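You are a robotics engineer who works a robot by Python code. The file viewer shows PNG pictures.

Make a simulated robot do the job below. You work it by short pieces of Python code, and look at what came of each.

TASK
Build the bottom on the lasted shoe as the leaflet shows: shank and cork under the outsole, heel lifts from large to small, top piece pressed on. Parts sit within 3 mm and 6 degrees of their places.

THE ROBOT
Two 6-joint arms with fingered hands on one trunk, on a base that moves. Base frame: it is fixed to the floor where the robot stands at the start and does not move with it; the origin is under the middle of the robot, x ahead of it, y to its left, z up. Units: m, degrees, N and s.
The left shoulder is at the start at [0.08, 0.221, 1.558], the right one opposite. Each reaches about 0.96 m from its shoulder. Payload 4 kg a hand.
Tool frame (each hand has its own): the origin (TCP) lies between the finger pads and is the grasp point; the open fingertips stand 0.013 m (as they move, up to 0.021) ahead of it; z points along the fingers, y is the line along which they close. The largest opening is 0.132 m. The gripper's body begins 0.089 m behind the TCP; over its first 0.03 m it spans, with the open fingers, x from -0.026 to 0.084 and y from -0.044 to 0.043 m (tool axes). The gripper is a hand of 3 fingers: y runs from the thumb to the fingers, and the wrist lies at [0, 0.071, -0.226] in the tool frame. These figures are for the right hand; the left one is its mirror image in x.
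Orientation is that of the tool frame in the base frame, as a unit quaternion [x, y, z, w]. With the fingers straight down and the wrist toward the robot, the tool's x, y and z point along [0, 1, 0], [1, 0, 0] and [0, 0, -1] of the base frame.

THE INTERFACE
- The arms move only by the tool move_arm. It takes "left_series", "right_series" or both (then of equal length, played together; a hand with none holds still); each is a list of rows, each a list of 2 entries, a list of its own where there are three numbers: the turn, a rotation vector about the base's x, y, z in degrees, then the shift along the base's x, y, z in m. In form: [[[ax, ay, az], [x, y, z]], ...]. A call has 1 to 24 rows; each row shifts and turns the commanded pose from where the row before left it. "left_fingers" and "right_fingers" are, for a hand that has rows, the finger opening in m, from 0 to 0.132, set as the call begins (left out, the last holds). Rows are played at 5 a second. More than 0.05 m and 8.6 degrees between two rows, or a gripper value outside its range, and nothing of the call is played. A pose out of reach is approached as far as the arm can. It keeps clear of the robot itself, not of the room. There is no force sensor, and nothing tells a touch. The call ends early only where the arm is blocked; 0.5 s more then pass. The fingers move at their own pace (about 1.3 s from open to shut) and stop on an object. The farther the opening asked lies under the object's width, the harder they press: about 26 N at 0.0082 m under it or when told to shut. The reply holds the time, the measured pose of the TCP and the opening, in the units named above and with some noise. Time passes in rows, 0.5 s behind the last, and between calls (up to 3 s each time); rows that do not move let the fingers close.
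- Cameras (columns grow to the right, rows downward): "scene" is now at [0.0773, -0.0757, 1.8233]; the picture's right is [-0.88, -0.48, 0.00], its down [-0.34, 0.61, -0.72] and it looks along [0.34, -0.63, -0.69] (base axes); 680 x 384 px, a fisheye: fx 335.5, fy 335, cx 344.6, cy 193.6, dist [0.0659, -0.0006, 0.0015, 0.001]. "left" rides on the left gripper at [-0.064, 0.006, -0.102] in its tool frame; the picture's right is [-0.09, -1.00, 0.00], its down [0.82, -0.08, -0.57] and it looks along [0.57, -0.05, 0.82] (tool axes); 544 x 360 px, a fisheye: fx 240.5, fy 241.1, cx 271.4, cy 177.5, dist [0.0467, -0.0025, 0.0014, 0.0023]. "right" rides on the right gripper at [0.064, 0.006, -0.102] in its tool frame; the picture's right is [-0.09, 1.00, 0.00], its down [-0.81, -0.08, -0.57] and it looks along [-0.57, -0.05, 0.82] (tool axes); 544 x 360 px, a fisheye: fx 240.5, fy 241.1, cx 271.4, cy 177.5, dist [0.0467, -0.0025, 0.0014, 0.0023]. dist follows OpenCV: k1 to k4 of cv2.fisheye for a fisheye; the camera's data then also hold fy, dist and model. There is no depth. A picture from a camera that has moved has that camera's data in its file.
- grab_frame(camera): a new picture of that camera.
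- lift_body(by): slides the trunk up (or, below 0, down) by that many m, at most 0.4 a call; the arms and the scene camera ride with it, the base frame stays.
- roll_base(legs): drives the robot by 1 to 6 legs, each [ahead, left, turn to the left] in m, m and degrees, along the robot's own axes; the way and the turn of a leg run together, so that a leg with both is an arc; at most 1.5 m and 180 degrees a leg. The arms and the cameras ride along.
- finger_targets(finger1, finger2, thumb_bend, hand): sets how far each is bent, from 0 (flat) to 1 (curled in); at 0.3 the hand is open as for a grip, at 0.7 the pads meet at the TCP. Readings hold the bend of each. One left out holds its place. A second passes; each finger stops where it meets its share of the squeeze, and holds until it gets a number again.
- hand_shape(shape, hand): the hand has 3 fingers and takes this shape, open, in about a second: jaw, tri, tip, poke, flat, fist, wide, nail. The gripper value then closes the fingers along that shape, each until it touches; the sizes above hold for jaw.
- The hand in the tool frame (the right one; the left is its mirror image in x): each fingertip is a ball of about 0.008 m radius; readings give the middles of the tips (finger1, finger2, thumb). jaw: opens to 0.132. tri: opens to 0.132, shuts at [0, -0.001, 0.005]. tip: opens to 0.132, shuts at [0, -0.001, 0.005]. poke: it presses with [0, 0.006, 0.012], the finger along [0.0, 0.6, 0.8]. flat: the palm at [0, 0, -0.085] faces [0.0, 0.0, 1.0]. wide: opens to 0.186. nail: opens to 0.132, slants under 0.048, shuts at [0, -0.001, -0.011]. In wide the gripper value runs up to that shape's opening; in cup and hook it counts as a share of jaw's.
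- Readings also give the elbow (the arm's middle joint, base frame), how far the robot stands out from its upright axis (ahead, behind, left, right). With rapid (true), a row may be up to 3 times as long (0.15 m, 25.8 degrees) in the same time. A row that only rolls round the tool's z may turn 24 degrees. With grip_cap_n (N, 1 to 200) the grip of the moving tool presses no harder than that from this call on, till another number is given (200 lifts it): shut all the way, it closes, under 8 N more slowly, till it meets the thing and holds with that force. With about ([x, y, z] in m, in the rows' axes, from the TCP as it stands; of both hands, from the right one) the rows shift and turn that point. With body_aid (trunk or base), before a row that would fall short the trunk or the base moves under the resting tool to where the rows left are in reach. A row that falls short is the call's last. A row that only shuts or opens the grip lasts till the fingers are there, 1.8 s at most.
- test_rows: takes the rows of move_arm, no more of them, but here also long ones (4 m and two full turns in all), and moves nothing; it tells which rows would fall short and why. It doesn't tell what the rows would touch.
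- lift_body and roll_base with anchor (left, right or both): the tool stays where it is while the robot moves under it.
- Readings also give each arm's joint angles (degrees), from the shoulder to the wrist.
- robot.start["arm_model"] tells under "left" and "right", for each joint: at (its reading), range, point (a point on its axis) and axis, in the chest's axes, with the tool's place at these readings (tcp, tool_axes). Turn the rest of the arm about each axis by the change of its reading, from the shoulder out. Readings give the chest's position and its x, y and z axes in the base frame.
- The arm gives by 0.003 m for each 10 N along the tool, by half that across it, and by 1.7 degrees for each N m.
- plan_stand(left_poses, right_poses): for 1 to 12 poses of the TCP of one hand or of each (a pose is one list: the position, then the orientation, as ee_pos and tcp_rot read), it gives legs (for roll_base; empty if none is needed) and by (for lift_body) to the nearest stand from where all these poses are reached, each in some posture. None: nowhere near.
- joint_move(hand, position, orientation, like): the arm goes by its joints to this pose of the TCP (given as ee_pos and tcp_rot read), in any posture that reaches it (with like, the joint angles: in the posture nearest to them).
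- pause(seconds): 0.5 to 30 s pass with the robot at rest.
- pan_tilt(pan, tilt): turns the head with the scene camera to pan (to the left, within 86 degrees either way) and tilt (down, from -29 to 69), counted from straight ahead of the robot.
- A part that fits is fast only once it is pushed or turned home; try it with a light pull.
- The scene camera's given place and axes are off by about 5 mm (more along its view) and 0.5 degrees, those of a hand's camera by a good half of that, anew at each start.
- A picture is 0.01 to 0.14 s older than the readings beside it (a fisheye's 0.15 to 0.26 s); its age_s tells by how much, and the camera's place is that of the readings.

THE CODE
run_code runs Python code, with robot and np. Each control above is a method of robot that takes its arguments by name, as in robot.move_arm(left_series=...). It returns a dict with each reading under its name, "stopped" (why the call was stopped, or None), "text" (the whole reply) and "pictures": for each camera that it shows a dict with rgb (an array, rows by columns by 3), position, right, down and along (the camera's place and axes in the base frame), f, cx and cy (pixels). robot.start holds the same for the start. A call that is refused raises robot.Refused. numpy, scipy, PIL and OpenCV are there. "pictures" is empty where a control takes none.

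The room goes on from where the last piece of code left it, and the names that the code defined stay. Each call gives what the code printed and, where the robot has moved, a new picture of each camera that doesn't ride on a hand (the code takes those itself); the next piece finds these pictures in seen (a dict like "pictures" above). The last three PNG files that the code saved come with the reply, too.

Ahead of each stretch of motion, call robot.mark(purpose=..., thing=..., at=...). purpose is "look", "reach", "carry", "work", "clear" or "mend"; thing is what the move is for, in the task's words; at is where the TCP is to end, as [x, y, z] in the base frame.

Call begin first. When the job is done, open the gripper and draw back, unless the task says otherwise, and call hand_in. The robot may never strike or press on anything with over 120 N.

Request:
begin()

```text
The code runs in /workdir/runs/start0.
clock: 0.0
left_ee_pos: [0.5662, -0.0417, 0.9726]
left_tcp_rot: [0.706, 0.708, 0.0, -0.002]
left_grip_width: 0.1316
left_shape: jaw
left_bend: [0.3, 0.3, 0.3]
left_fingertips: [[-0.012, 0.0744, 0.0045], [0.0119, 0.0735, 0.0045], [-0.0004, -0.0746, 0.0041]]
left_joint angles: [-25.3, 43.7, 0.0, 33.6, 17.3, -113.3, 27.0]
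left_elbow: [0.3397, 0.098, 1.3114]
right_ee_pos: [0.6005, -0.2218, 0.9422]
right_tcp_rot: [0.708, 0.706, -0.001, 0.0]
right_grip_width: 0.1321
right_shape: jaw
right_bend: [0.3, 0.3, 0.3]
right_fingertips: [[0.0118, 0.0745, 0.0052], [-0.0116, 0.0739, 0.005], [-0.0001, -0.0747, 0.0044]]
right_joint angles: [0.0, 38.8, 0.0, 37.3, 0.0, -115.9, 0.0]
right_elbow: [0.3446, -0.2211, 1.2918]
trunk travel left (down, up): [-0.811, 0.029]
robot x, y, heading: [0.0045, -0.0011, 0.2]
stands out: [0.726, 0.29, 0.315, 0.294]
chest position: [0.006, -0.0015, 1.5594]
chest axes: [[1.0, 0.0, -0.0035], [0.0, 1.0, 0.0008], [0.0035, -0.0008, 1.0]]
head pan, tilt: [-61.2, 43.9]
at 0 s; pictures: scene
```

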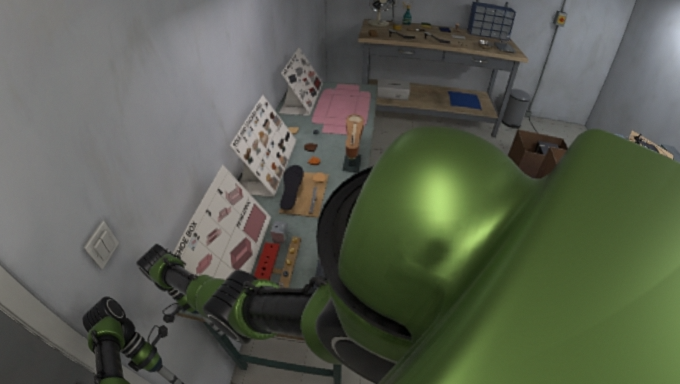

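```python
import numpy as np, cv2
from PIL import Image
print({k:(v if k not in('pictures','text') else '...') for k,v in robot.start.items()})
p=robot.start['pictures']['scene']
print({k:v for k,v in p.items() if k!='rgb'})
im=Image.fromarray(p['rgb'])
im.resize((1700,960),Image.LANCZOS).save('s0.png')
im.crop((160,30,400,300)).resize((1200,1350),Image.LANCZOS).save('s0c.png')
```

```text
{'stopped': None, 'text': '...', 'clock': 0.0, 'left_ee_pos': [0.5662, -0.0417, 0.9726], 'left_tcp_rot': [0.706, 0.708, 0.0, -0.002], 'left_grip_width': 0.1316, 'left_shape': 'jaw', 'left_bend': [0.3, 0.3, 0.3], 'left_fingertips': [[-0.012, 0.0744, 0.0045], [0.0119, 0.0735, 0.0045], [-0.0004, -0.0746, 0.0041]], 'left_joint angles': [-25.3, 43.7, 0.0, 33.6, 17.3, -113.3, 27.0], 'left_elbow': [0.3397, 0.098, 1.3114], 'right_ee_pos': [0.6005, -0.2218, 0.9422], 'right_tcp_rot': [0.708, 0.706, -0.001, 0.0], 'right_grip_width': 0.1321, 'right_shape': 'jaw', 'right_bend': [0.3, 0.3, 0.3], 'right_fingertips': [[0.0118, 0.0745, 0.0052], [-0.0116, 0.0739, 0.005], [-0.0001, -0.0747, 0.0044]], 'right_joint angles': [0.0, 38.8, 0.0, 37.3, 0.0, -115.9, 0.0], 'right_elbow': [0.3446, -0.2211, 1.2918], 'trunk travel left (down, up)': [-0.811, 0.029], 'robot x, y, heading': [0.0045, -0.0011, 0.2], 'stands out': [0.726, 0.29, 0.315, 0.294], 'chest position': [0.006, -0.0015, 1.5594], 'chest axes': [[1.0, 0.0, -0.0035], [0.0, 1.0, 0.0008], [0.0035, -0.0008, 1.0]], 'head pan, tilt': [-61.2, 43.9], 'pictures': '...', 'arm_model': {'left': {'at': [-25.3, 43.66, 0.0, 33.56, 17.33, -113.29, 26.96], 'range': [[-107.0, 107.0], [-66.0, 124.0], [0.0, 0.0], [2.0, 147.0], [-164.0, 164.0], [-115.0, 115.0], [-172.0, 172.0]], 'point': [[0.0742, 0.2221, 0.1038], [0.0745, 0.222, 0.0002], [0.145, 0.1888, -0.0809], [0.3343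, 0.0995, -0.2439], [0.4234, 0.0574, -0.3048], [0.6286, -0.0395, -0.3554], [0.5839, -0.0396, -0.4093]], 'axis': [[-0.0035, 0.0008, 1.0], [-0.4273, -0.9041, -0.0008], [0.0, 0.0, 0.0], [-0.4273, -0.9041, -0.0008], [-0.8824, 0.4169, 0.2179], [-0.3494, -0.891, 0.2899], [0.6383, 0.0002, 0.7698]], 'slides': [False, False, False, False, False, False, False], 'tcp': [0.5592, -0.0397, -0.5814], 'tool_axes': [[0.0004, 1.0, -0.0006], [1.0, -0.0004, 0.0058], [0.0058, -0.0006, -1.0]]}, 'right': {'at': [0.0, 38.78, 0.0, 37.27, 0.0, -115.92, 0.0], 'range': [[-107.0, 107.0], [-66.0, 124.0], [0.0, 0.0], [2.0, 147.0], [-164.0, 164.0], [-115.0, 115.0], [-172.0, 172.0]], 'point': [[0.0742, -0.2195, 0.1042], [0.0745, -0.2196, 0.0006], [0.1453, -0.2197, -0.0869], [0.3399, -0.2198, -0.267], [0.4372, -0.2199, -0.3299], [0.6631, -0.22, -0.3852], [0.6185, -0.22, -0.4391]], 'axis': [[0.0035, -0.0008, -1.0], [-0.0001, -1.0, 0.0008], [0.0, 0.0, 0.0], [-0.0001, -1.0, 0.0008], [0.9714, -0.0003, -0.2376], [-0.0001, -1.0, 0.0008], [-0.6383, -0.0006, -0.7698]], 'slides': [False, False, False, False, False, False, False], 'tcp': [0.5937, -0.2201, -0.6112], 'tool_axes': [[0.0, 1.0, -0.0008], [1.0, 0.0, 0.0058], [0.0058, -0.0008, -1.0]]}}}
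{'position': array([ 0.0773, -0.0757,  1.8233]), 'right': array([-0.8762, -0.4819,  0.0027]), 'down': array([-0.3364,  0.6076, -0.7195]), 'along': array([ 0.345 , -0.6313, -0.6945]), 'f': 335.5, 'cx': 344.6, 'cy': 193.6, 'fy': 335.0, 'dist': array([ 0.0659, -0.0006,  0.0015,  0.001 ]), 'model': 'fisheye', 'age_s': 0.188}
at 0 s; pictures: s0.png, s0c.png
```

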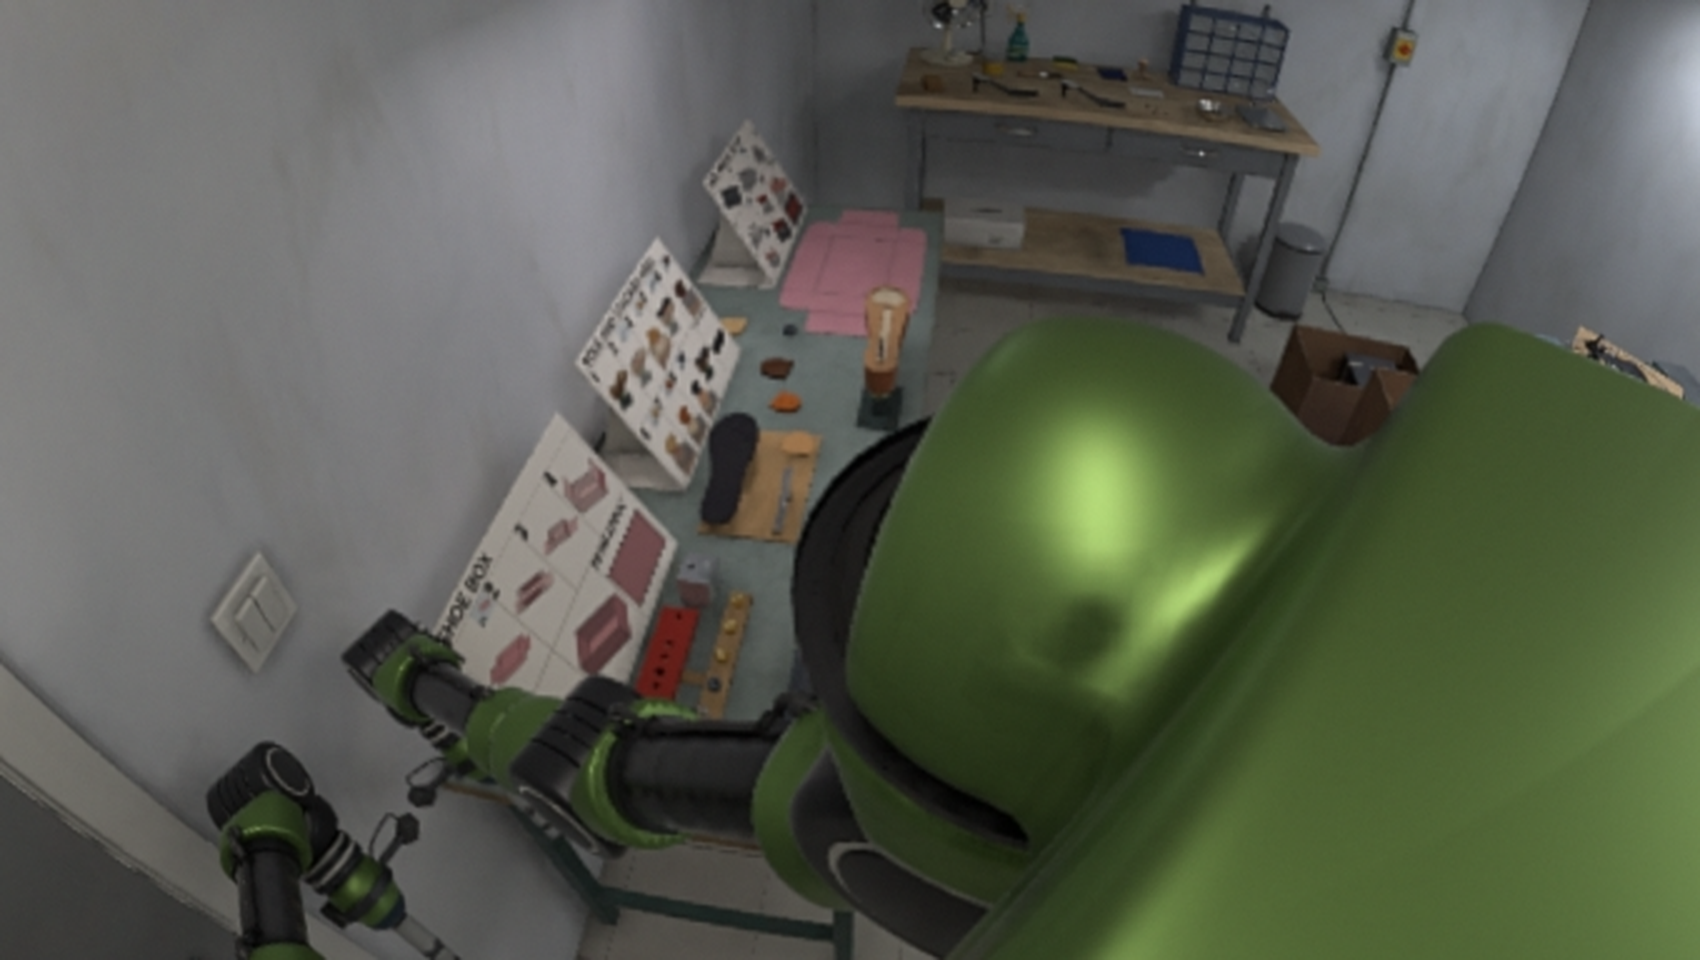

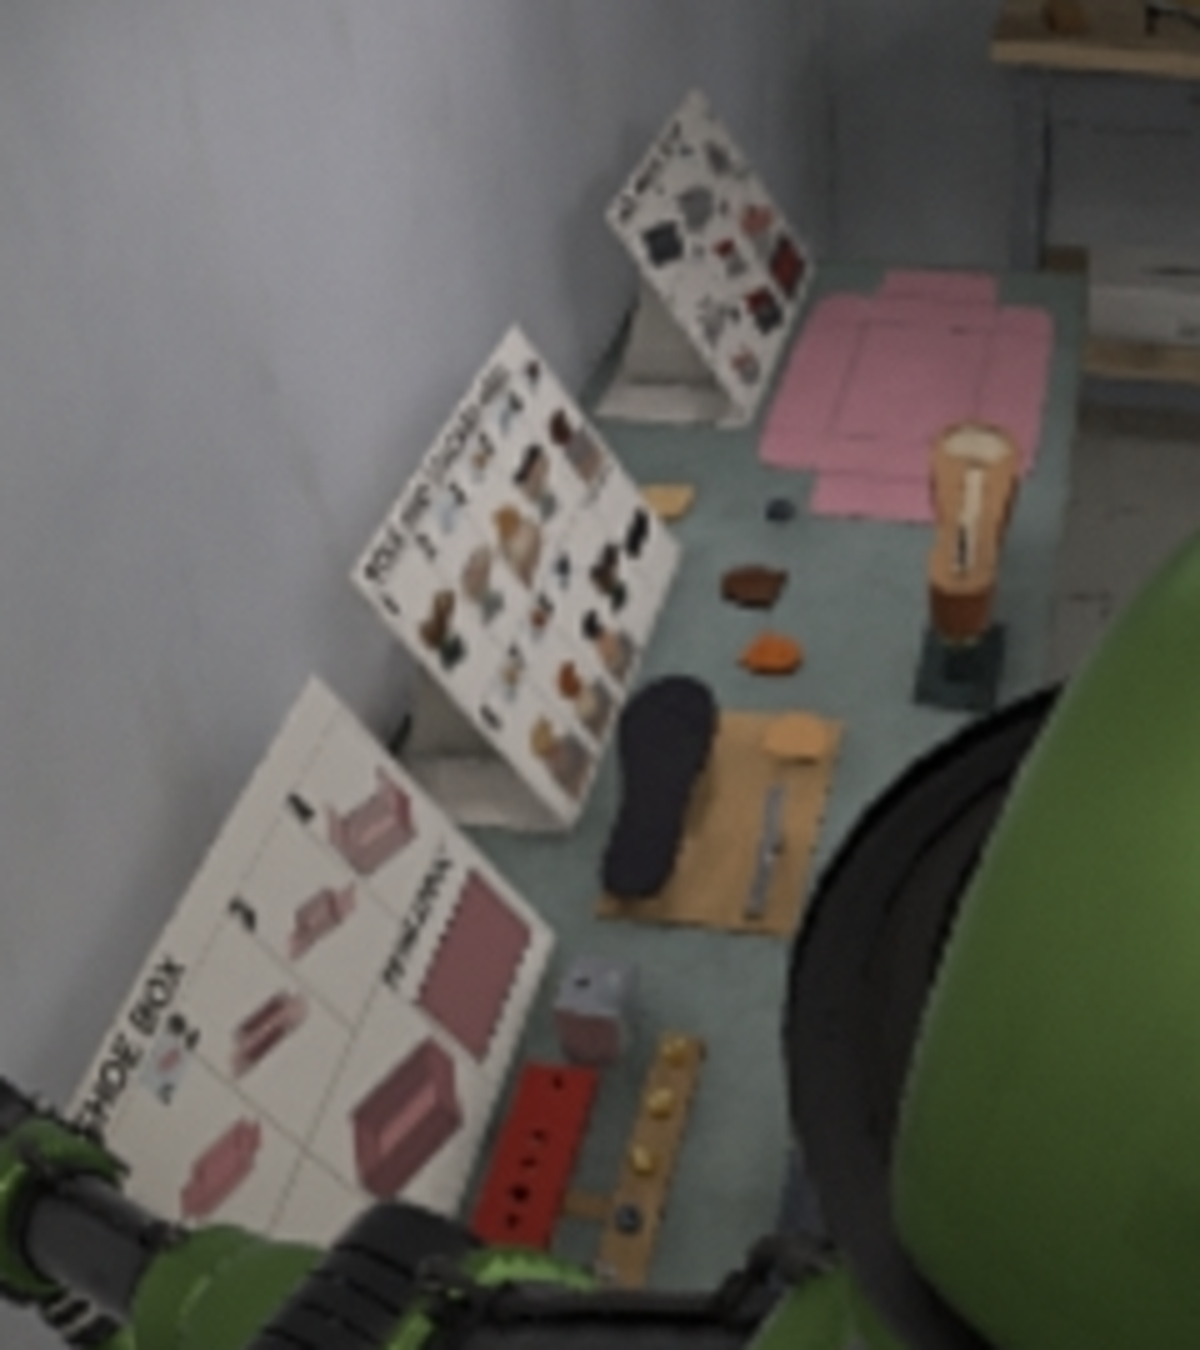

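```python
from scipy.spatial.transform import Rotation as Rot
def cam_K(p): return np.array([[p['f'],0,p['cx']],[0,p.get('fy',p['f']),p['cy']],[0,0,1.]])
def cam_R(p): return np.array([p['right'],p['down'],p['along']]).T  # cam->base
def ray(p,uv):
    uv=np.atleast_2d(np.array(uv,float))
    x=(uv[:,0]-p['cx'])/p['f']; y=(uv[:,1]-p['cy'])/p.get('fy',p['f'])
    td=np.hypot(x,y); k=p['dist']; t=td.copy()
    for _ in range(20):
        f=t*(1+k[0]*t**2+k[1]*t**4+k[2]*t**6+k[3]*t**8)-td
        df=1+3*k[0]*t**2+5*k[1]*t**4+7*k[2]*t**6+9*k[3]*t**8
        t-=f/df
    s=np.sin(t)/np.maximum(td,1e-9)
    d=np.stack([x*s,y*s,np.cos(t)],1)
    return d@cam_R(p).T
def proj(p,P):
    P=np.atleast_2d(np.array(P,float))
    c=(P-p['position'])@cam_R(p)
    r=np.hypot(c[:,0],c[:,1]); t=np.arctan2(r,c[:,2]); k=p['dist']
    td=t*(1+k[0]*t**2+k[1]*t**4+k[2]*t**6+k[3]*t**8)
    s=td/np.maximum(r,1e-9)
    return np.stack([p['cx']+p['f']*c[:,0]*s,p['cy']+p.get('fy',p['f'])*c[:,1]*s],1)
def onz(p,uv,z):
    d=ray(p,uv); t=(z-p['position'][2])/d[:,2]
    return p['position']+d*t[:,None]
np.set_printoptions(precision=4,suppress=True,linewidth=160)
P0=robot.start['pictures']['scene']
print('floor legs',onz(P0,[(244,367),(336,382),(234,378),(493,137)],0))
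for z in (0.7,0.75,0.8,0.85,0.9):
    print(z)
    print(onz(P0,[(377,85),(369,165),(351,165),(300,195),(181,314),(302,339),(240,341)],z))
```

```text
floor legs [[ 0.8066 -0.2783  0.    ]
 [ 0.3381 -0.467   0.    ]
 [ 0.8149 -0.1971  0.    ]
 [ 0.0547 -3.204   0.    ]]
0.7
[[ 0.9941 -2.2612  0.7   ]
 [ 0.6275 -1.3514  0.7   ]
 [ 0.711  -1.3048  0.7   ]
 [ 0.8187 -0.9841  0.7   ]
 [ 0.8602 -0.2219  0.7   ]
 [ 0.415  -0.3906  0.7   ]
 [ 0.5972 -0.2683  0.7   ]]
0.75
[[ 0.9533 -2.164   0.75  ]
 [ 0.603  -1.2946  0.75  ]
 [ 0.6828 -1.2501  0.75  ]
 [ 0.7857 -0.9437  0.75  ]
 [ 0.8253 -0.2154  0.75  ]
 [ 0.3999 -0.3766  0.75  ]
 [ 0.574  -0.2597  0.75  ]]
0.8
[[ 0.9125 -2.0667  0.8   ]
 [ 0.5785 -1.2378  0.8   ]
 [ 0.6546 -1.1954  0.8   ]
 [ 0.7527 -0.9033  0.8   ]
 [ 0.7905 -0.2089  0.8   ]
 [ 0.3849 -0.3626  0.8   ]
 [ 0.5509 -0.2511  0.8   ]]
0.85
[[ 0.8717 -1.9694  0.85  ]
 [ 0.554  -1.1811  0.85  ]
 [ 0.6264 -1.1406  0.85  ]
 [ 0.7197 -0.8628  0.85  ]
 [ 0.7556 -0.2024  0.85  ]
 [ 0.3699 -0.3486  0.85  ]
 [ 0.5277 -0.2426  0.85  ]]
0.9
[[ 0.8309 -1.8721  0.9   ]
 [ 0.5295 -1.1243  0.9   ]
 [ 0.5982 -1.0859  0.9   ]
 [ 0.6867 -0.8224  0.9   ]
 [ 0.7208 -0.1959  0.9   ]
 [ 0.3548 -0.3345  0.9   ]
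 [ 0.5046 -0.234   0.9   ]]
at 0 s; pictures: none, as the robot has not moved
```

```python
a=np.radians(22); nn=np.array([np.cos(a),np.sin(a)]); tt=np.array([np.sin(a),-np.cos(a)])
def bt(P): P=np.atleast_2d(P); return np.stack([P[:,:2]@nn,P[:,:2]@tt],1)
pts=dict(stand=(351,165),sole=(292,187),shank=(314,199),cork=(319,177),orange=(314,161),brown=(311,147),top=(316,132),tan=(293,130),leafL=(274,196),leafR=(296,140),trayFL=(317,217),edge1=(377,85),edge2=(369,165))
for z in (0.75,0.8,0.85):
    print(z,{k:bt(onz(P0,v,z))[0].round(3).tolist() for k,v in pts.items()})
print('floor',bt(onz(P0,[(244,367),(336,382),(234,378),(493,137),(535,180),(512,165),(515,125),(585,125),(650,160)],0)))
print([m for m in dir(robot) if not m.startswith('_')])
```

```text
0.75 {'stand': [0.165, 1.415], 'sole': [0.425, 1.218], 'shank': [0.306, 1.152], 'cork': [0.31, 1.304], 'orange': [0.357, 1.425], 'brown': [0.397, 1.544], 'top': [0.397, 1.692], 'tan': [0.535, 1.699], 'leafL': [0.494, 1.148], 'leafR': [0.494, 1.6], 'trayFL': [0.273, 1.045], 'edge1': [0.073, 2.364], 'edge2': [0.074, 1.426]}
0.8 {'stand': [0.159, 1.354], 'sole': [0.407, 1.166], 'shank': [0.294, 1.102], 'cork': [0.297, 1.248], 'orange': [0.343, 1.363], 'brown': [0.38, 1.476], 'top': [0.38, 1.618], 'tan': [0.512, 1.625], 'leafL': [0.473, 1.099], 'leafR': [0.473, 1.53], 'trayFL': [0.262, 1.001], 'edge1': [0.072, 2.258], 'edge2': [0.073, 1.364]}
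0.85 {'stand': [0.153, 1.292], 'sole': [0.389, 1.114], 'shank': [0.281, 1.053], 'cork': [0.285, 1.192], 'orange': [0.328, 1.301], 'brown': [0.364, 1.409], 'top': [0.364, 1.544], 'tan': [0.489, 1.55], 'leafL': [0.452, 1.05], 'leafR': [0.452, 1.46], 'trayFL': [0.252, 0.957], 'edge1': [0.07, 2.153], 'edge2': [0.071, 1.303]}
floor [[ 0.6436  0.5602]
 [ 0.1385  0.5597]
 [ 0.6817  0.4881]
 [-1.1496  2.9912]
 [-1.4202  2.3589]
 [-1.2392  2.5455]
 [-1.4853  3.2951]
 [-2.5386  3.5478]
 [-3.2496  2.9809]]
['Refused', 'start']
at 0 s; pictures: none, as the robot has not moved
```

```python
from scipy.optimize import least_squares
AM=robot.start['arm_model']
IDX=[0,1,3,4,5,6]
def fk_chest(hand,q,full=False):
    m=AM[hand]; R=np.eye(3); t=np.zeros(3); pts=[]
    for i in range(7):
        pts.append(R@np.array(m['point'][i])+t)
        ax=np.array(m['axis'][i],float)
        if np.linalg.norm(ax)<0.5: continue
        Ri=Rot.from_rotvec(ax/np.linalg.norm(ax)*np.radians(q[i]-m['at'][i])).as_matrix()
        pi=np.array(m['point'][i])
        t=t+R@(pi-Ri@pi); R=R@Ri
    p=R@np.array(m['tcp'])+t; Rt=R@np.array(m['tool_axes']).T
    return (p,Rt,np.array(pts)) if full else (p,Rt)
def ik_chest(hand,p,R,q0):
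    m=AM[hand]; lo=np.array([m['range'][i][0] for i in IDX]); hi=np.array([m['range'][i][1] for i in IDX])
    def f(x):
        q=np.zeros(7); q[IDX]=x
        pp,RR=fk_chest(hand,q)
        return np.r_[(pp-p),0.2*Rot.from_matrix(RR@R.T).as_rotvec()]
    x0=np.clip(np.array(q0,float)[IDX],lo+0.01,hi-0.01)
    s=least_squares(f,x0,bounds=(lo-1,hi+1),x_scale=50)
    q=np.zeros(7); q[IDX]=s.x
    return q,np.linalg.norm(s.fun)
def Rdown(yaw):
    # fingers straight down; yaw = heading of tool y (deg)
    c,s=np.cos(np.radians(yaw)),np.sin(np.radians(yaw))
    y=np.array([c,s,0]); z=np.array([0,0,-1.]); return np.array([np.cross(y,z),y,z]).T
print(Rdown(0))
rng=np.random.default_rng(0)
def allik(hand,p,R,n=12):
    out=[]
    for k in range(n):
        q0=np.array([rng.uniform(-40,40),rng.uniform(0,80),0,rng.uniform(30,120),rng.uniform(-160,160),rng.uniform(-110,110),rng.uniform(-170,170)])
        q,e=ik_chest(hand,p,R,q0)
        if e<1e-3 and not any(np.abs(q-o).max()<2 for o in out): out.append(q)
    return out
for p in ([0.55,-0.1,-0.6],[0.7,-0.1,-0.75],[0.7,-0.1,-0.5],[0.55,-0.1,-0.35]):
  for yaw in (0,45,90,135,180,-135,-90,-45):
    print(p,yaw,[q.round(0).tolist() for q in allik('right',np.array(p),Rdown(yaw))])
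```

```text
[[-0.  1.  0.]
 [ 1.  0.  0.]
 [ 0.  0. -1.]]
[0.55, -0.1, -0.6] 0 []
[0.55, -0.1, -0.6] 45 []
[0.55, -0.1, -0.6] 90 [[-22.0, 21.0, 0.0, 69.0, 142.0, 104.0, 107.0], [-22.0, 21.0, 0.0, 69.0, -38.0, -104.0, -73.0]]
[0.55, -0.1, -0.6] 135 [[-22.0, 12.0, 0.0, 82.0, 143.0, 78.0, 70.0], [-22.0, 12.0, 0.0, 82.0, -37.0, -78.0, -110.0]]
[0.55, -0.1, -0.6] 180 [[-17.0, 6.0, 0.0, 89.0, -13.0, -57.0, -160.0]]
[0.55, -0.1, -0.6] -135 [[-9.0, 7.0, 0.0, 87.0, -155.0, 63.0, -41.0], [-9.0, 7.0, 0.0, 87.0, 25.0, -63.0, 139.0]]
[0.55, -0.1, -0.6] -90 [[-6.0, 15.0, 0.0, 77.0, -140.0, 88.0, -84.0], [-6.0, 15.0, 0.0, 77.0, 40.0, -88.0, 96.0]]
[0.55, -0.1, -0.6] -45 [[-8.0, 24.0, 0.0, 64.0, 33.0, -111.0, 59.0], [-8.0, 24.0, 0.0, 64.0, -147.0, 111.0, -122.0]]
[0.7, -0.1, -0.75] 0 []
[0.7, -0.1, -0.75] 45 []
[0.7, -0.1, -0.75] 90 []
[0.7, -0.1, -0.75] 135 []
[0.7, -0.1, -0.75] 180 []
[0.7, -0.1, -0.75] -135 []
[0.7, -0.1, -0.75] -90 []
[0.7, -0.1, -0.75] -45 []
[0.7, -0.1, -0.5] 0 []
[0.7, -0.1, -0.5] 45 []
[0.7, -0.1, -0.5] 90 [[-17.0, 51.0, 0.0, 33.0, 142.0, 96.0, 107.0], [-17.0, 51.0, 0.0, 33.0, -38.0, -96.0, -73.0]]
[0.7, -0.1, -0.5] 135 [[-16.0, 37.0, 0.0, 60.0, 145.0, 77.0, 63.0], [-16.0, 37.0, 0.0, 60.0, -35.0, -78.0, -117.0]]
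[0.7, -0.1, -0.5] 180 [[-12.0, 31.0, 0.0, 70.0, -9.0, -62.0, -166.0]]
[0.7, -0.1, -0.5] -135 [[-7.0, 33.0, 0.0, 66.0, -155.0, 68.0, -41.0], [-7.0, 33.0, 0.0, 66.0, 25.0, -68.0, 139.0]]
[0.7, -0.1, -0.5] -90 [[-4.0, 43.0, 0.0, 49.0, 40.0, -88.0, 95.0], [-5.0, 43.0, 0.0, 48.0, -140.0, 88.0, -85.0]]
[0.7, -0.1, -0.5] -45 []
[0.55, -0.1, -0.35] 0 []
[0.55, -0.1, -0.35] 45 []
[0.55, -0.1, -0.35] 90 []
[0.55, -0.1, -0.35] 135 [[-22.0, 23.0, 0.0, 110.0, 141.0, 110.0, 46.0], [-22.0, 23.0, 0.0, 110.0, -39.0, -110.0, -134.0]]
[0.55, -0.1, -0.35] 180 [[-17.0, 18.0, 0.0, 117.0, -11.0, -97.0, -168.0]]
[0.55, -0.1, -0.35] -135 [[-9.0, 20.0, 0.0, 115.0, 22.0, -100.0, 155.0], [-9.0, 20.0, 0.0, 115.0, -158.0, 100.0, -25.0]]
[0.55, -0.1, -0.35] -90 []
[0.55, -0.1, -0.35] -45 []
at 0 s; pictures: none, as the robot has not moved
```

```python
LOG=[]
def grab(cam):
    r=robot.grab_frame(camera=cam); p=r['pictures'][cam]; p['reading']={k:v for k,v in r.items() if k not in('pictures','text')}; LOG.append((cam,p)); return p
def save(p,name,box=None,scale=2.5,gain=None):
    a=p['rgb'] if isinstance(p,dict) else p
    im=Image.fromarray(np.asarray(a).astype(np.uint8))
    if box: im=im.crop(box)
    im=im.resize((int(im.width*scale),int(im.height*scale)),Image.BICUBIC)
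    if gain: im=Image.fromarray((255*(np.asarray(im)/255.)**gain).astype(np.uint8))
    im.save(name)
r0=grab('right'); l0=grab('left')
save(r0,'r0.png'); save(l0,'l0.png')
print(r0['reading'].keys()); print({k:v for k,v in r0.items() if k not in('rgb','reading')})
```

```text
dict_keys(['stopped', 'taken'])
{'position': array([ 0.6058, -0.1589,  1.0443]), 'right': array([ 0.9957, -0.0932, -0.0011]), 'down': array([-0.0757, -0.8139,  0.5761]), 'along': array([-0.0545, -0.5734, -0.8174]), 'f': 240.5, 'cx': 271.4, 'cy': 177.5, 'fy': 241.1, 'dist': array([ 0.0467, -0.0025,  0.0014,  0.0023]), 'model': 'fisheye', 'age_s': 0.194}
at 0 s; pictures: r0.png, l0.png
```

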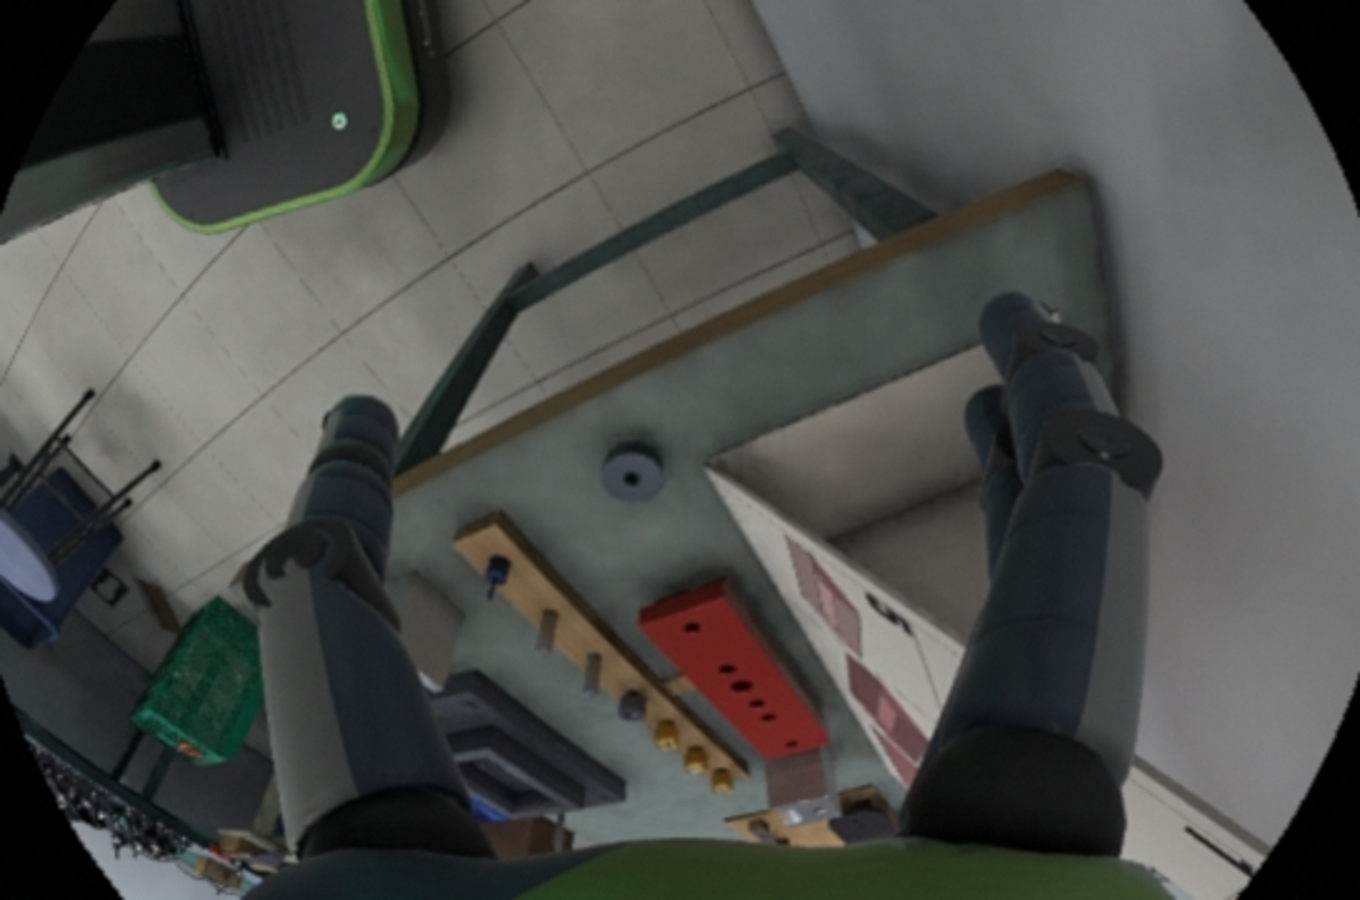

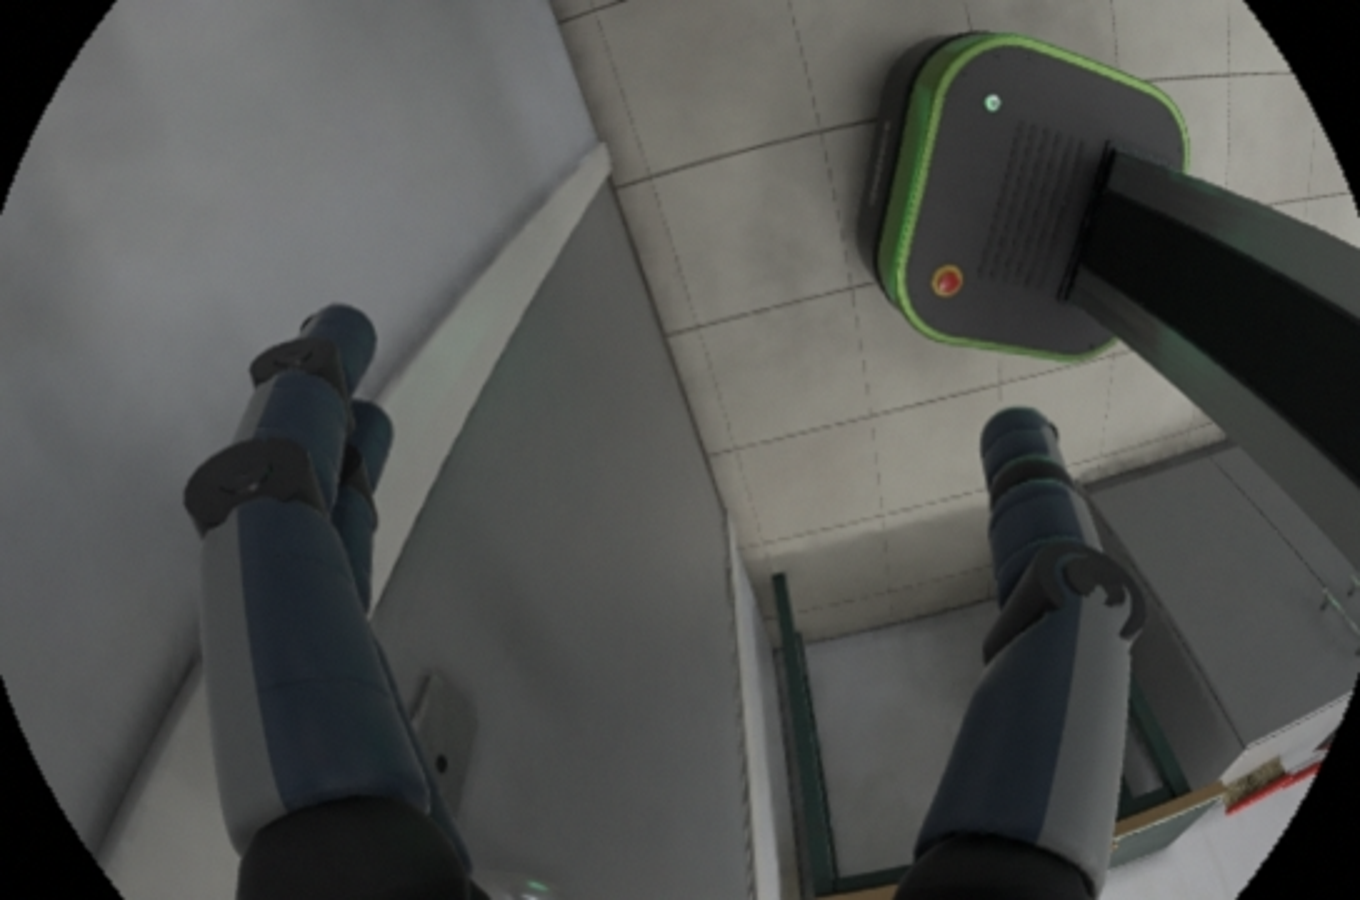

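```python
def tri(obs):
    A=np.zeros((3,3)); b=np.zeros(3); L=[]
    for p,uv in obs:
        d=ray(p,uv)[0]; M=np.eye(3)-np.outer(d,d); A+=M; b+=M@p['position']; L.append((M,p['position']))
    X=np.linalg.solve(A,b)
    return X,[round(float(np.linalg.norm(M@(X-o))),4) for M,o in L]
def c0(x,y): return (160+x/5-0.5,30+y/5-0.5)
def h(x,y,s=2.5): return (x/s-0.5,y/s-0.5)
print('red hole end',tri([(P0,c0(558,1082)),(r0,h(791,744))]))
print('red big hole',tri([(P0,c0(520,1194)),(r0,h(742,686))]))
print('leg',tri([(P0,(244,368)),(r0,h(785,132))]))
print('floor things',bt(onz(r0,[h(92,393),h(157,465),h(220,600),h(122,535),h(530,265),h(785,132),h(760,20)],0)))
print('floor left',bt(onz(l0,[h(1090,485),h(1230,440),h(780,575),h(610,185)],0)))
for z in (0.76,0.78,0.8,0.82): print(z,bt(onz(r0,[h(1085,180),h(400,497),h(708,467)],z)))
print('base',onz(r0,[h(200,228),h(400,150)],0.25))
```

```text
red hole end (array([ 0.6572, -0.5884,  0.8406]), [0.0101, 0.0101])
red big hole (array([ 0.6205, -0.4933,  0.8439]), [0.0093, 0.0093])
leg (array([ 0.7471, -0.2592,  0.1414]), [0.0008, 0.0008])
floor things [[-1.1918  0.1317]
 [-1.1816  0.4108]
 [-1.5185  0.8818]
 [-1.6738  0.4949]
 [ 0.1046  0.5469]
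 [ 0.6101  0.544 ]
 [ 0.6519  0.3584]]
floor left [[-0.3092 -0.856 ]
 [-0.8204 -0.8543]
 [ 0.5737 -0.8925]
 [ 0.6648  0.154 ]]
0.76 [[0.6726 0.4997]
 [0.226  0.5044]
 [0.4175 0.574 ]]
0.78 [[0.6606 0.4909]
 [0.2454 0.4953]
 [0.4234 0.5599]]
0.8 [[0.6486 0.4821]
 [0.2648 0.4861]
 [0.4294 0.5459]]
0.82 [[0.6366 0.4733]
 [0.2843 0.477 ]
 [0.4353 0.5318]]
base [[-0.1607 -0.231   0.25  ]
 [ 0.2259 -0.2032  0.25  ]]
at 0 s; pictures: none, as the robot has not moved
```

```python
def Ry(d): return Rot.from_euler('y',d,degrees=True).as_matrix()
def Rz(d): return Rot.from_euler('z',d,degrees=True).as_matrix()
def Rx(d): return Rot.from_euler('x',d,degrees=True).as_matrix()
def pathik(hand,p0,R0,p1,R1,q0,n=10,chest=np.array([0.006,-0.0015,1.5594]),Rc=np.eye(3)):
    rv=Rot.from_matrix(R1@R0.T).as_rotvec(); q=np.array(q0,float); out=[]
    for i in range(1,n+1):
        s=i/n; p=p0+(p1-p0)*s; R=Rot.from_rotvec(rv*s).as_matrix()@R0
        q,e=ik_chest(hand,Rc.T@(p-chest),Rc.T@R,q); out.append((q.round(0),round(e,4)))
    return out
S=robot.start
for hand,p1,R1 in (('right',[0.56,-0.24,1.25],Ry(-30)@Rdown(90)),('left',[0.50,0.30,1.25],Ry(-30)@Rdown(-90))):
    for o in pathik(hand,np.array(S[hand+'_ee_pos']),Rdown(0),np.array(p1),R1,S[hand+'_joint angles']): print(hand,o)
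for z in (0.9,0.95,1.0,1.05): print(z,bt(onz(P0,[(352.5,146),(355,115)],z)))
```

```text
right (array([  -2.,   41.,    0.,   36.,   -7., -116.,   -7.]), np.float64(0.0204))
right (array([  -3.,   44.,    0.,   33.,  -14., -116.,  -15.]), np.float64(0.0449))
right (array([  -4.,   20.,    0.,   79.,  -24., -116.,  -30.]), np.float64(0.0511))
right (array([  -6.,   16.,    0.,   89.,  -31., -116.,  -41.]), np.float64(0.0491))
right (array([  -7.,   14.,    0.,   97.,  -37., -116.,  -52.]), np.float64(0.042))
right (array([  -8.,   13.,    0.,  104.,  -43., -116.,  -62.]), np.float64(0.0316))
right (array([  -9.,   13.,    0.,  110.,  -47., -116.,  -72.]), np.float64(0.0189))
right (array([  -9.,   14.,    0.,  115.,  -49., -116.,  -82.]), np.float64(0.0051))
right (array([  -9.,   14.,    0.,  121.,  -49., -113.,  -91.]), np.float64(0.0))
right (array([  -8.,   13.,    0.,  127.,  -47., -109., -100.]), np.float64(0.0))
left (array([ -25.,   48.,    0.,   28.,    9., -116.,   18.]), np.float64(0.024))
left (array([ -24.,   62.,    0.,    1.,   -0., -110.,    9.]), np.float64(0.0484))
left (array([ -23.,   63.,    0.,    1.,   -8., -115.,    1.]), np.float64(0.073))
left (array([ -22.,   64.,    0.,    1.,  -17., -116.,   -7.]), np.float64(0.0996))
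left (array([ -20.,   64.,    0.,    1.,  -25., -116.,  -18.]), np.float64(0.1284))
left (array([ -18.,   66.,    0.,    1.,  -33., -116.,  -29.]), np.float64(0.1571))
left (array([ -15.,   67.,    0.,    1.,  -40., -116.,  -42.]), np.float64(0.185))
left (array([ -11.,   70.,    0.,    1.,  -45., -116.,  -53.]), np.float64(0.212))
left (array([  -8.,   72.,    0.,    1.,  -48., -116.,  -65.]), np.float64(0.2382))
left (array([  -2.,   76.,    0.,    1.,  -48., -112.,  -80.]), np.float64(0.2632))
0.9 [[0.1556 1.3724]
 [0.1708 1.657 ]]
0.95 [[0.1495 1.3035]
 [0.1639 1.5727]]
1.0 [[0.1434 1.2345]
 [0.157  1.4883]]
1.05 [[0.1373 1.1655]
 [0.1501 1.4039]]
at 0 s; pictures: none, as the robot has not moved
```

```python
ST={}
def upd(r,show=True):
    global ST
    ST={k:v for k,v in r.items() if k not in('pictures','text')}
    if show:
        print('stopped:',r['stopped'],'| t',r.get('clock'),'| base',r.get('robot x, y, heading'),'| chest',r.get('chest position'))
        for hnd in('left','right'):
            if hnd+'_ee_pos' in r: print(' ',hnd,r[hnd+'_ee_pos'],r[hnd+'_tcp_rot'],'w',r[hnd+'_grip_width'],'q',r[hnd+'_joint angles'])
    return r
robot.mark(purpose='reach',thing='lasted shoe',at=[0.2,-0.15,0.94])
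r=upd(robot.roll_base(legs=[[-0.45,-0.10,22]]))
print(r['text'])
```

```text
stopped: None | t 2.6 | base [-0.4213, -0.1829, 22.4] | chest [-0.4189, -0.1855, 1.5594]
  left [0.1186, -0.008, 0.9732] [0.557, 0.831, 0.0, -0.001] w 0.1316 q [-25.2, 44.3, 0.0, 32.1, 17.2, -112.7, 26.7]
  right [0.2198, -0.1622, 0.943] [0.556, 0.831, 0.0, 0.0] w 0.1321 q [0.0, 39.6, 0.0, 35.5, 0.0, -115.1, 0.0]
clock: 2.6
left_ee_pos: [0.1186, -0.008, 0.9732]
left_tcp_rot: [0.557, 0.831, 0.0, -0.001]
left_grip_width: 0.1316
left_shape: jaw
left_bend: [0.3, 0.3, 0.3]
left_fingertips: [[-0.012, 0.0744, 0.0045], [0.0119, 0.0735, 0.0045], [-0.0004, -0.0746, 0.0041]]
left_joint angles: [-25.2, 44.3, 0.0, 32.1, 17.2, -112.7, 26.7]
left_elbow: [-0.1424, 0.0366, 1.316]
right_ee_pos: [0.2198, -0.1622, 0.943]
right_tcp_rot: [0.556, 0.831, 0.0, 0.0]
right_grip_width: 0.1321
right_shape: jaw
right_bend: [0.3, 0.3, 0.3]
right_fingertips: [[0.0118, 0.0745, 0.0052], [-0.0116, 0.0739, 0.005], [-0.0001, -0.0747, 0.0044]]
right_joint angles: [0.0, 39.6, 0.0, 35.5, 0.0, -115.1, 0.0]
right_elbow: [-0.0143, -0.2592, 1.2956]
trunk travel left (down, up): [-0.811, 0.029]
robot x, y, heading: [-0.4213, -0.1829, 22.4]
stands out: [0.724, 0.29, 0.314, 0.294]
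chest position: [-0.4189, -0.1855, 1.5594]
chest axes: [[0.9247, 0.3808, 0.0], [-0.3808, 0.9247, 0.0011], [0.0004, -0.001, 1.0]]
head pan, tilt: [-61.2, 43.9]
at 3 s; pictures: scene
```

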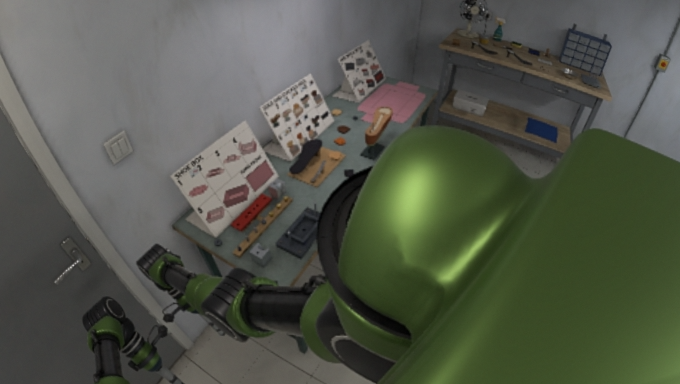

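```python
P1=seen['scene']
save(P1,'s1c.png',box=(240,50,440,230),scale=7)
```

```text
at 3 s; pictures: s1c.png
```

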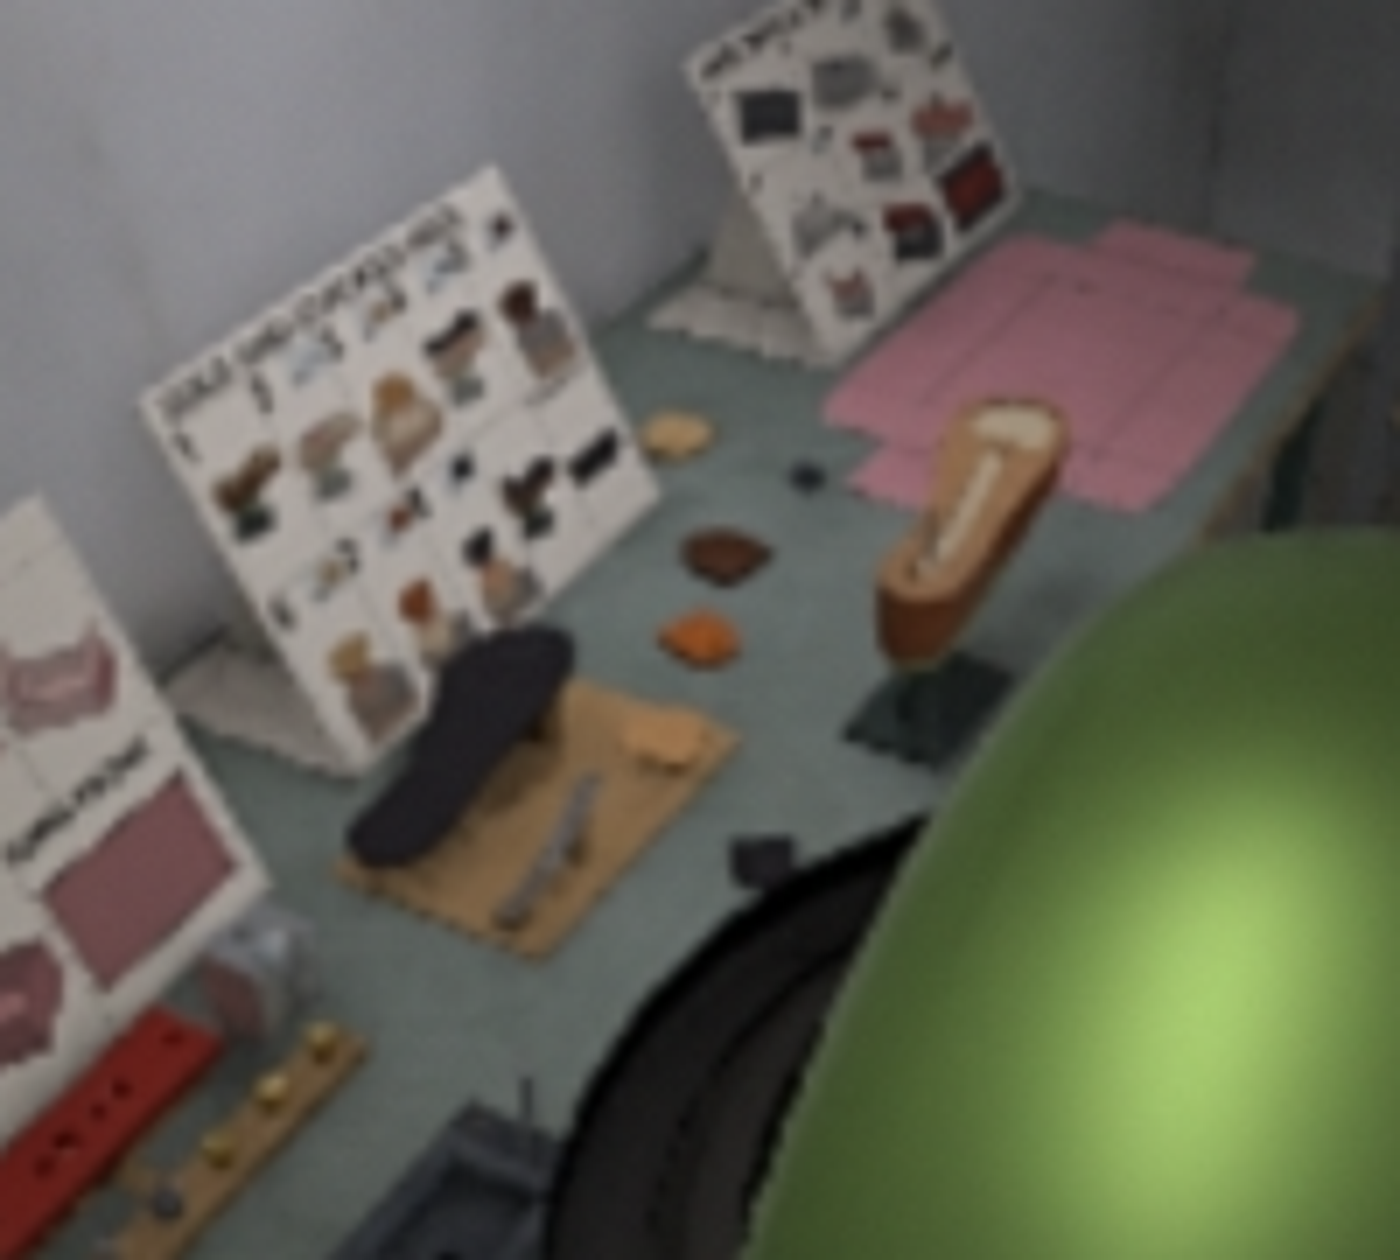

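```python
def c1(x,y): return (240+x/7-0.5,50+y/7-0.5)
pairs=dict(orange=((772,653),(700,636)),brown=((753,585),(725,555)),small=((781,510),(807,477)),cork=((800,738),(663,737)),
 leafTL=((352,575),(140,402)),leafTR=((515,325),(492,166)),leafBL=((568,826),(358,770)),leafBR=((682,548),(660,495)),
 toecav=((975,445),(1015,425)),heel=((962,585),(912,580)),trayFR=((843,718),(738,738)),trayBL=((598,915),(333,872)),brass=((677,1050),(321,1042)),shank0=((755,915),(510,915)),shank1=((776,785),(590,777)))
for k,(a0,a1) in pairs.items():
    X,e=tri([(P0,c0(*a0)),(P1,c1(*a1))]); print(k,X,bt(X)[0],e)
print(bt(onz(P1,c1(762,860),0.8)))
```

```text
orange [ 0.8049 -1.1029  0.8332] [0.3331 1.3242] [0.0029, 0.0029]
brown [ 0.8828 -1.1886  0.831 ] [0.3733 1.4328] [0.0035, 0.0035]
small [ 0.9243 -1.3066  0.8387] [0.3675 1.5578] [0.0042, 0.0042]
cork [ 0.703  -0.9915  0.8536] [0.2804 1.1826] [0.0032, 0.0032]
leafTL [ 0.957  -0.763   1.0908] [0.6015 1.066 ] [0.0032, 0.0032]
leafTR [ 1.1007 -1.1366  1.0983] [0.5947 1.4662] [0.003, 0.003]
leafBL [ 0.8394 -0.8271  0.8227] [0.4685 1.0813] [0.0022, 0.0022]
leafBR [ 0.9734 -1.1949  0.8415] [0.4549 1.4726] [0.0046, 0.0046]
toecav [ 0.6956 -1.3036  0.9894] [0.1566 1.4692] [0.0023, 0.0023]
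heel [ 0.6217 -1.1384  0.9588] [0.15   1.2884] [0.0009, 0.0009]
trayFR [ 0.6968 -1.053   0.8299] [0.2516 1.2374] [0.0057, 0.0057]
trayBL [ 0.7506 -0.7528  0.8274] [0.4139 0.9791] [0.0015, 0.0015]
brass [ 0.6046 -0.6577  0.8438] [0.3142 0.8363] [0.0033, 0.0033]
shank0 [ 0.6388 -0.817   0.8285] [0.2862 0.9968] [0.0005, 0.0005]
shank1 [ 0.6748 -0.9104  0.8759] [0.2846 1.0969] [0.0029, 0.0029]
[[0.187  1.1525]]
at 3 s; pictures: none, as the robot has not moved
```

```python
# fast analytic IK for this 6-joint arm, derived from the arm model (chest frame)
def _planar(hand):
    m=AM[hand]; q=np.array(m['at'],float); q[0]=0
    p,R,pts=fk_chest(hand,q,True); return pts
for hnd in('left','right'):
    q=np.zeros(7); p,R,pts=fk_chest(hnd,q,True); print(hnd,'\n',pts,p,'\n',R)
```

```text
left 
 [[ 0.0742  0.2221  0.1038]
 [ 0.0745  0.222   0.0002]
 [ 0.0749  0.2219 -0.1123]
 [ 0.1138  0.2218 -0.3747]
 [ 0.0762  0.2216 -0.4843]
 [ 0.0771  0.2215 -0.7168]
 [ 0.0773  0.2213 -0.7868]] [ 0.1687  0.2212 -0.9347] 
 [[-0.      0.7639  0.6453]
 [ 1.      0.0006 -0.0007]
 [-0.0009  0.6453 -0.7639]]
right 
 [[ 0.0742 -0.2195  0.1042]
 [ 0.0745 -0.2196  0.0006]
 [ 0.0749 -0.2197 -0.112 ]
 [ 0.1138 -0.2199 -0.3742]
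 [ 0.0762 -0.22   -0.4838]
 [ 0.077  -0.2202 -0.7164]
 [ 0.0773 -0.2202 -0.7864]] [ 0.1686 -0.2203 -0.9343] 
 [[ 0.      0.7638  0.6455]
 [ 1.      0.0005 -0.0007]
 [-0.0009  0.6455 -0.7638]]
at 3 s; pictures: none, as the robot has not moved
```

```python
Z={}
for hnd in('left','right'):
    p,R,pts=fk_chest(hnd,np.zeros(7),True)
    Z[hnd]=dict(S=pts[1],E=pts[3],W=pts[5],off=R.T@(pts[5]-p),R0=R)
def wrap(a): return (a+180)%360-180
def aik(hand,p,R):
    z=Z[hand]; W=p+R@z['off']; d=W-z['S']; az=np.degrees(np.arctan2(d[1],d[0])); r=np.hypot(d[0],d[1]); hh=d[2]
    u=z['E']-z['S']; v=z['W']-z['E']; L1=np.hypot(u[0],u[2]); L2=np.hypot(v[0],v[2])
    a1=np.arctan2(u[0],-u[2]); a2=np.arctan2(v[0],-v[2]); D=np.hypot(r,hh)
    c=(D*D-L1*L1-L2*L2)/(2*L1*L2)
    if abs(c)>1: return []
    e=np.arccos(c); q4=np.degrees(e-(a2-a1)); th=np.arctan2(r,-hh)-np.arctan2(L2*np.sin(e),L1+L2*np.cos(e)); q2=np.degrees(th-a1)
    Rf=Rz(az)@Ry(-(q2+q4)); M=Rf.T@R@z['R0'].T
    A,B,C=Rot.from_matrix(M).as_euler('ZYZ',degrees=True)
    out=[]
    for (a_,b_,c_) in ((A,B,C),(wrap(A+180),-B,wrap(C+180))):
        if hand=='right': out.append(np.array([-az,q2,0,q4,-a_,-b_,-c_]))
        else: out.append(np.array([az,q2,0,q4,a_,-b_,c_]))
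    return out
def margin(hand,q):
    rg=np.array(AM[hand]['range'])[IDX]; return min((q[IDX]-rg[:,0]).min(),(rg[:,1]-q[IDX]).min())
for hnd in('left','right'):
    q=np.array([10,30,0,60,40,-70,100.]); p,R=fk_chest(hnd,q); print(hnd,aik(hnd,p,R))
```

```text
left [array([  9.9526,  29.9818,   0.    ,  60.0196,  40.3153, -69.8496,  99.8418]), array([   9.9526,   29.9818,    0.    ,   60.0196, -139.6847,   69.8496,  -80.1582])]
right [array([ 10.0024,  30.0098,   0.    ,  60.0064,  40.2382, -69.766 ,  99.7935]), array([  10.0024,   30.0098,    0.    ,   60.0064, -139.7618,   69.766 ,  -80.2065])]
at 3 s; pictures: none, as the robot has not moved
```

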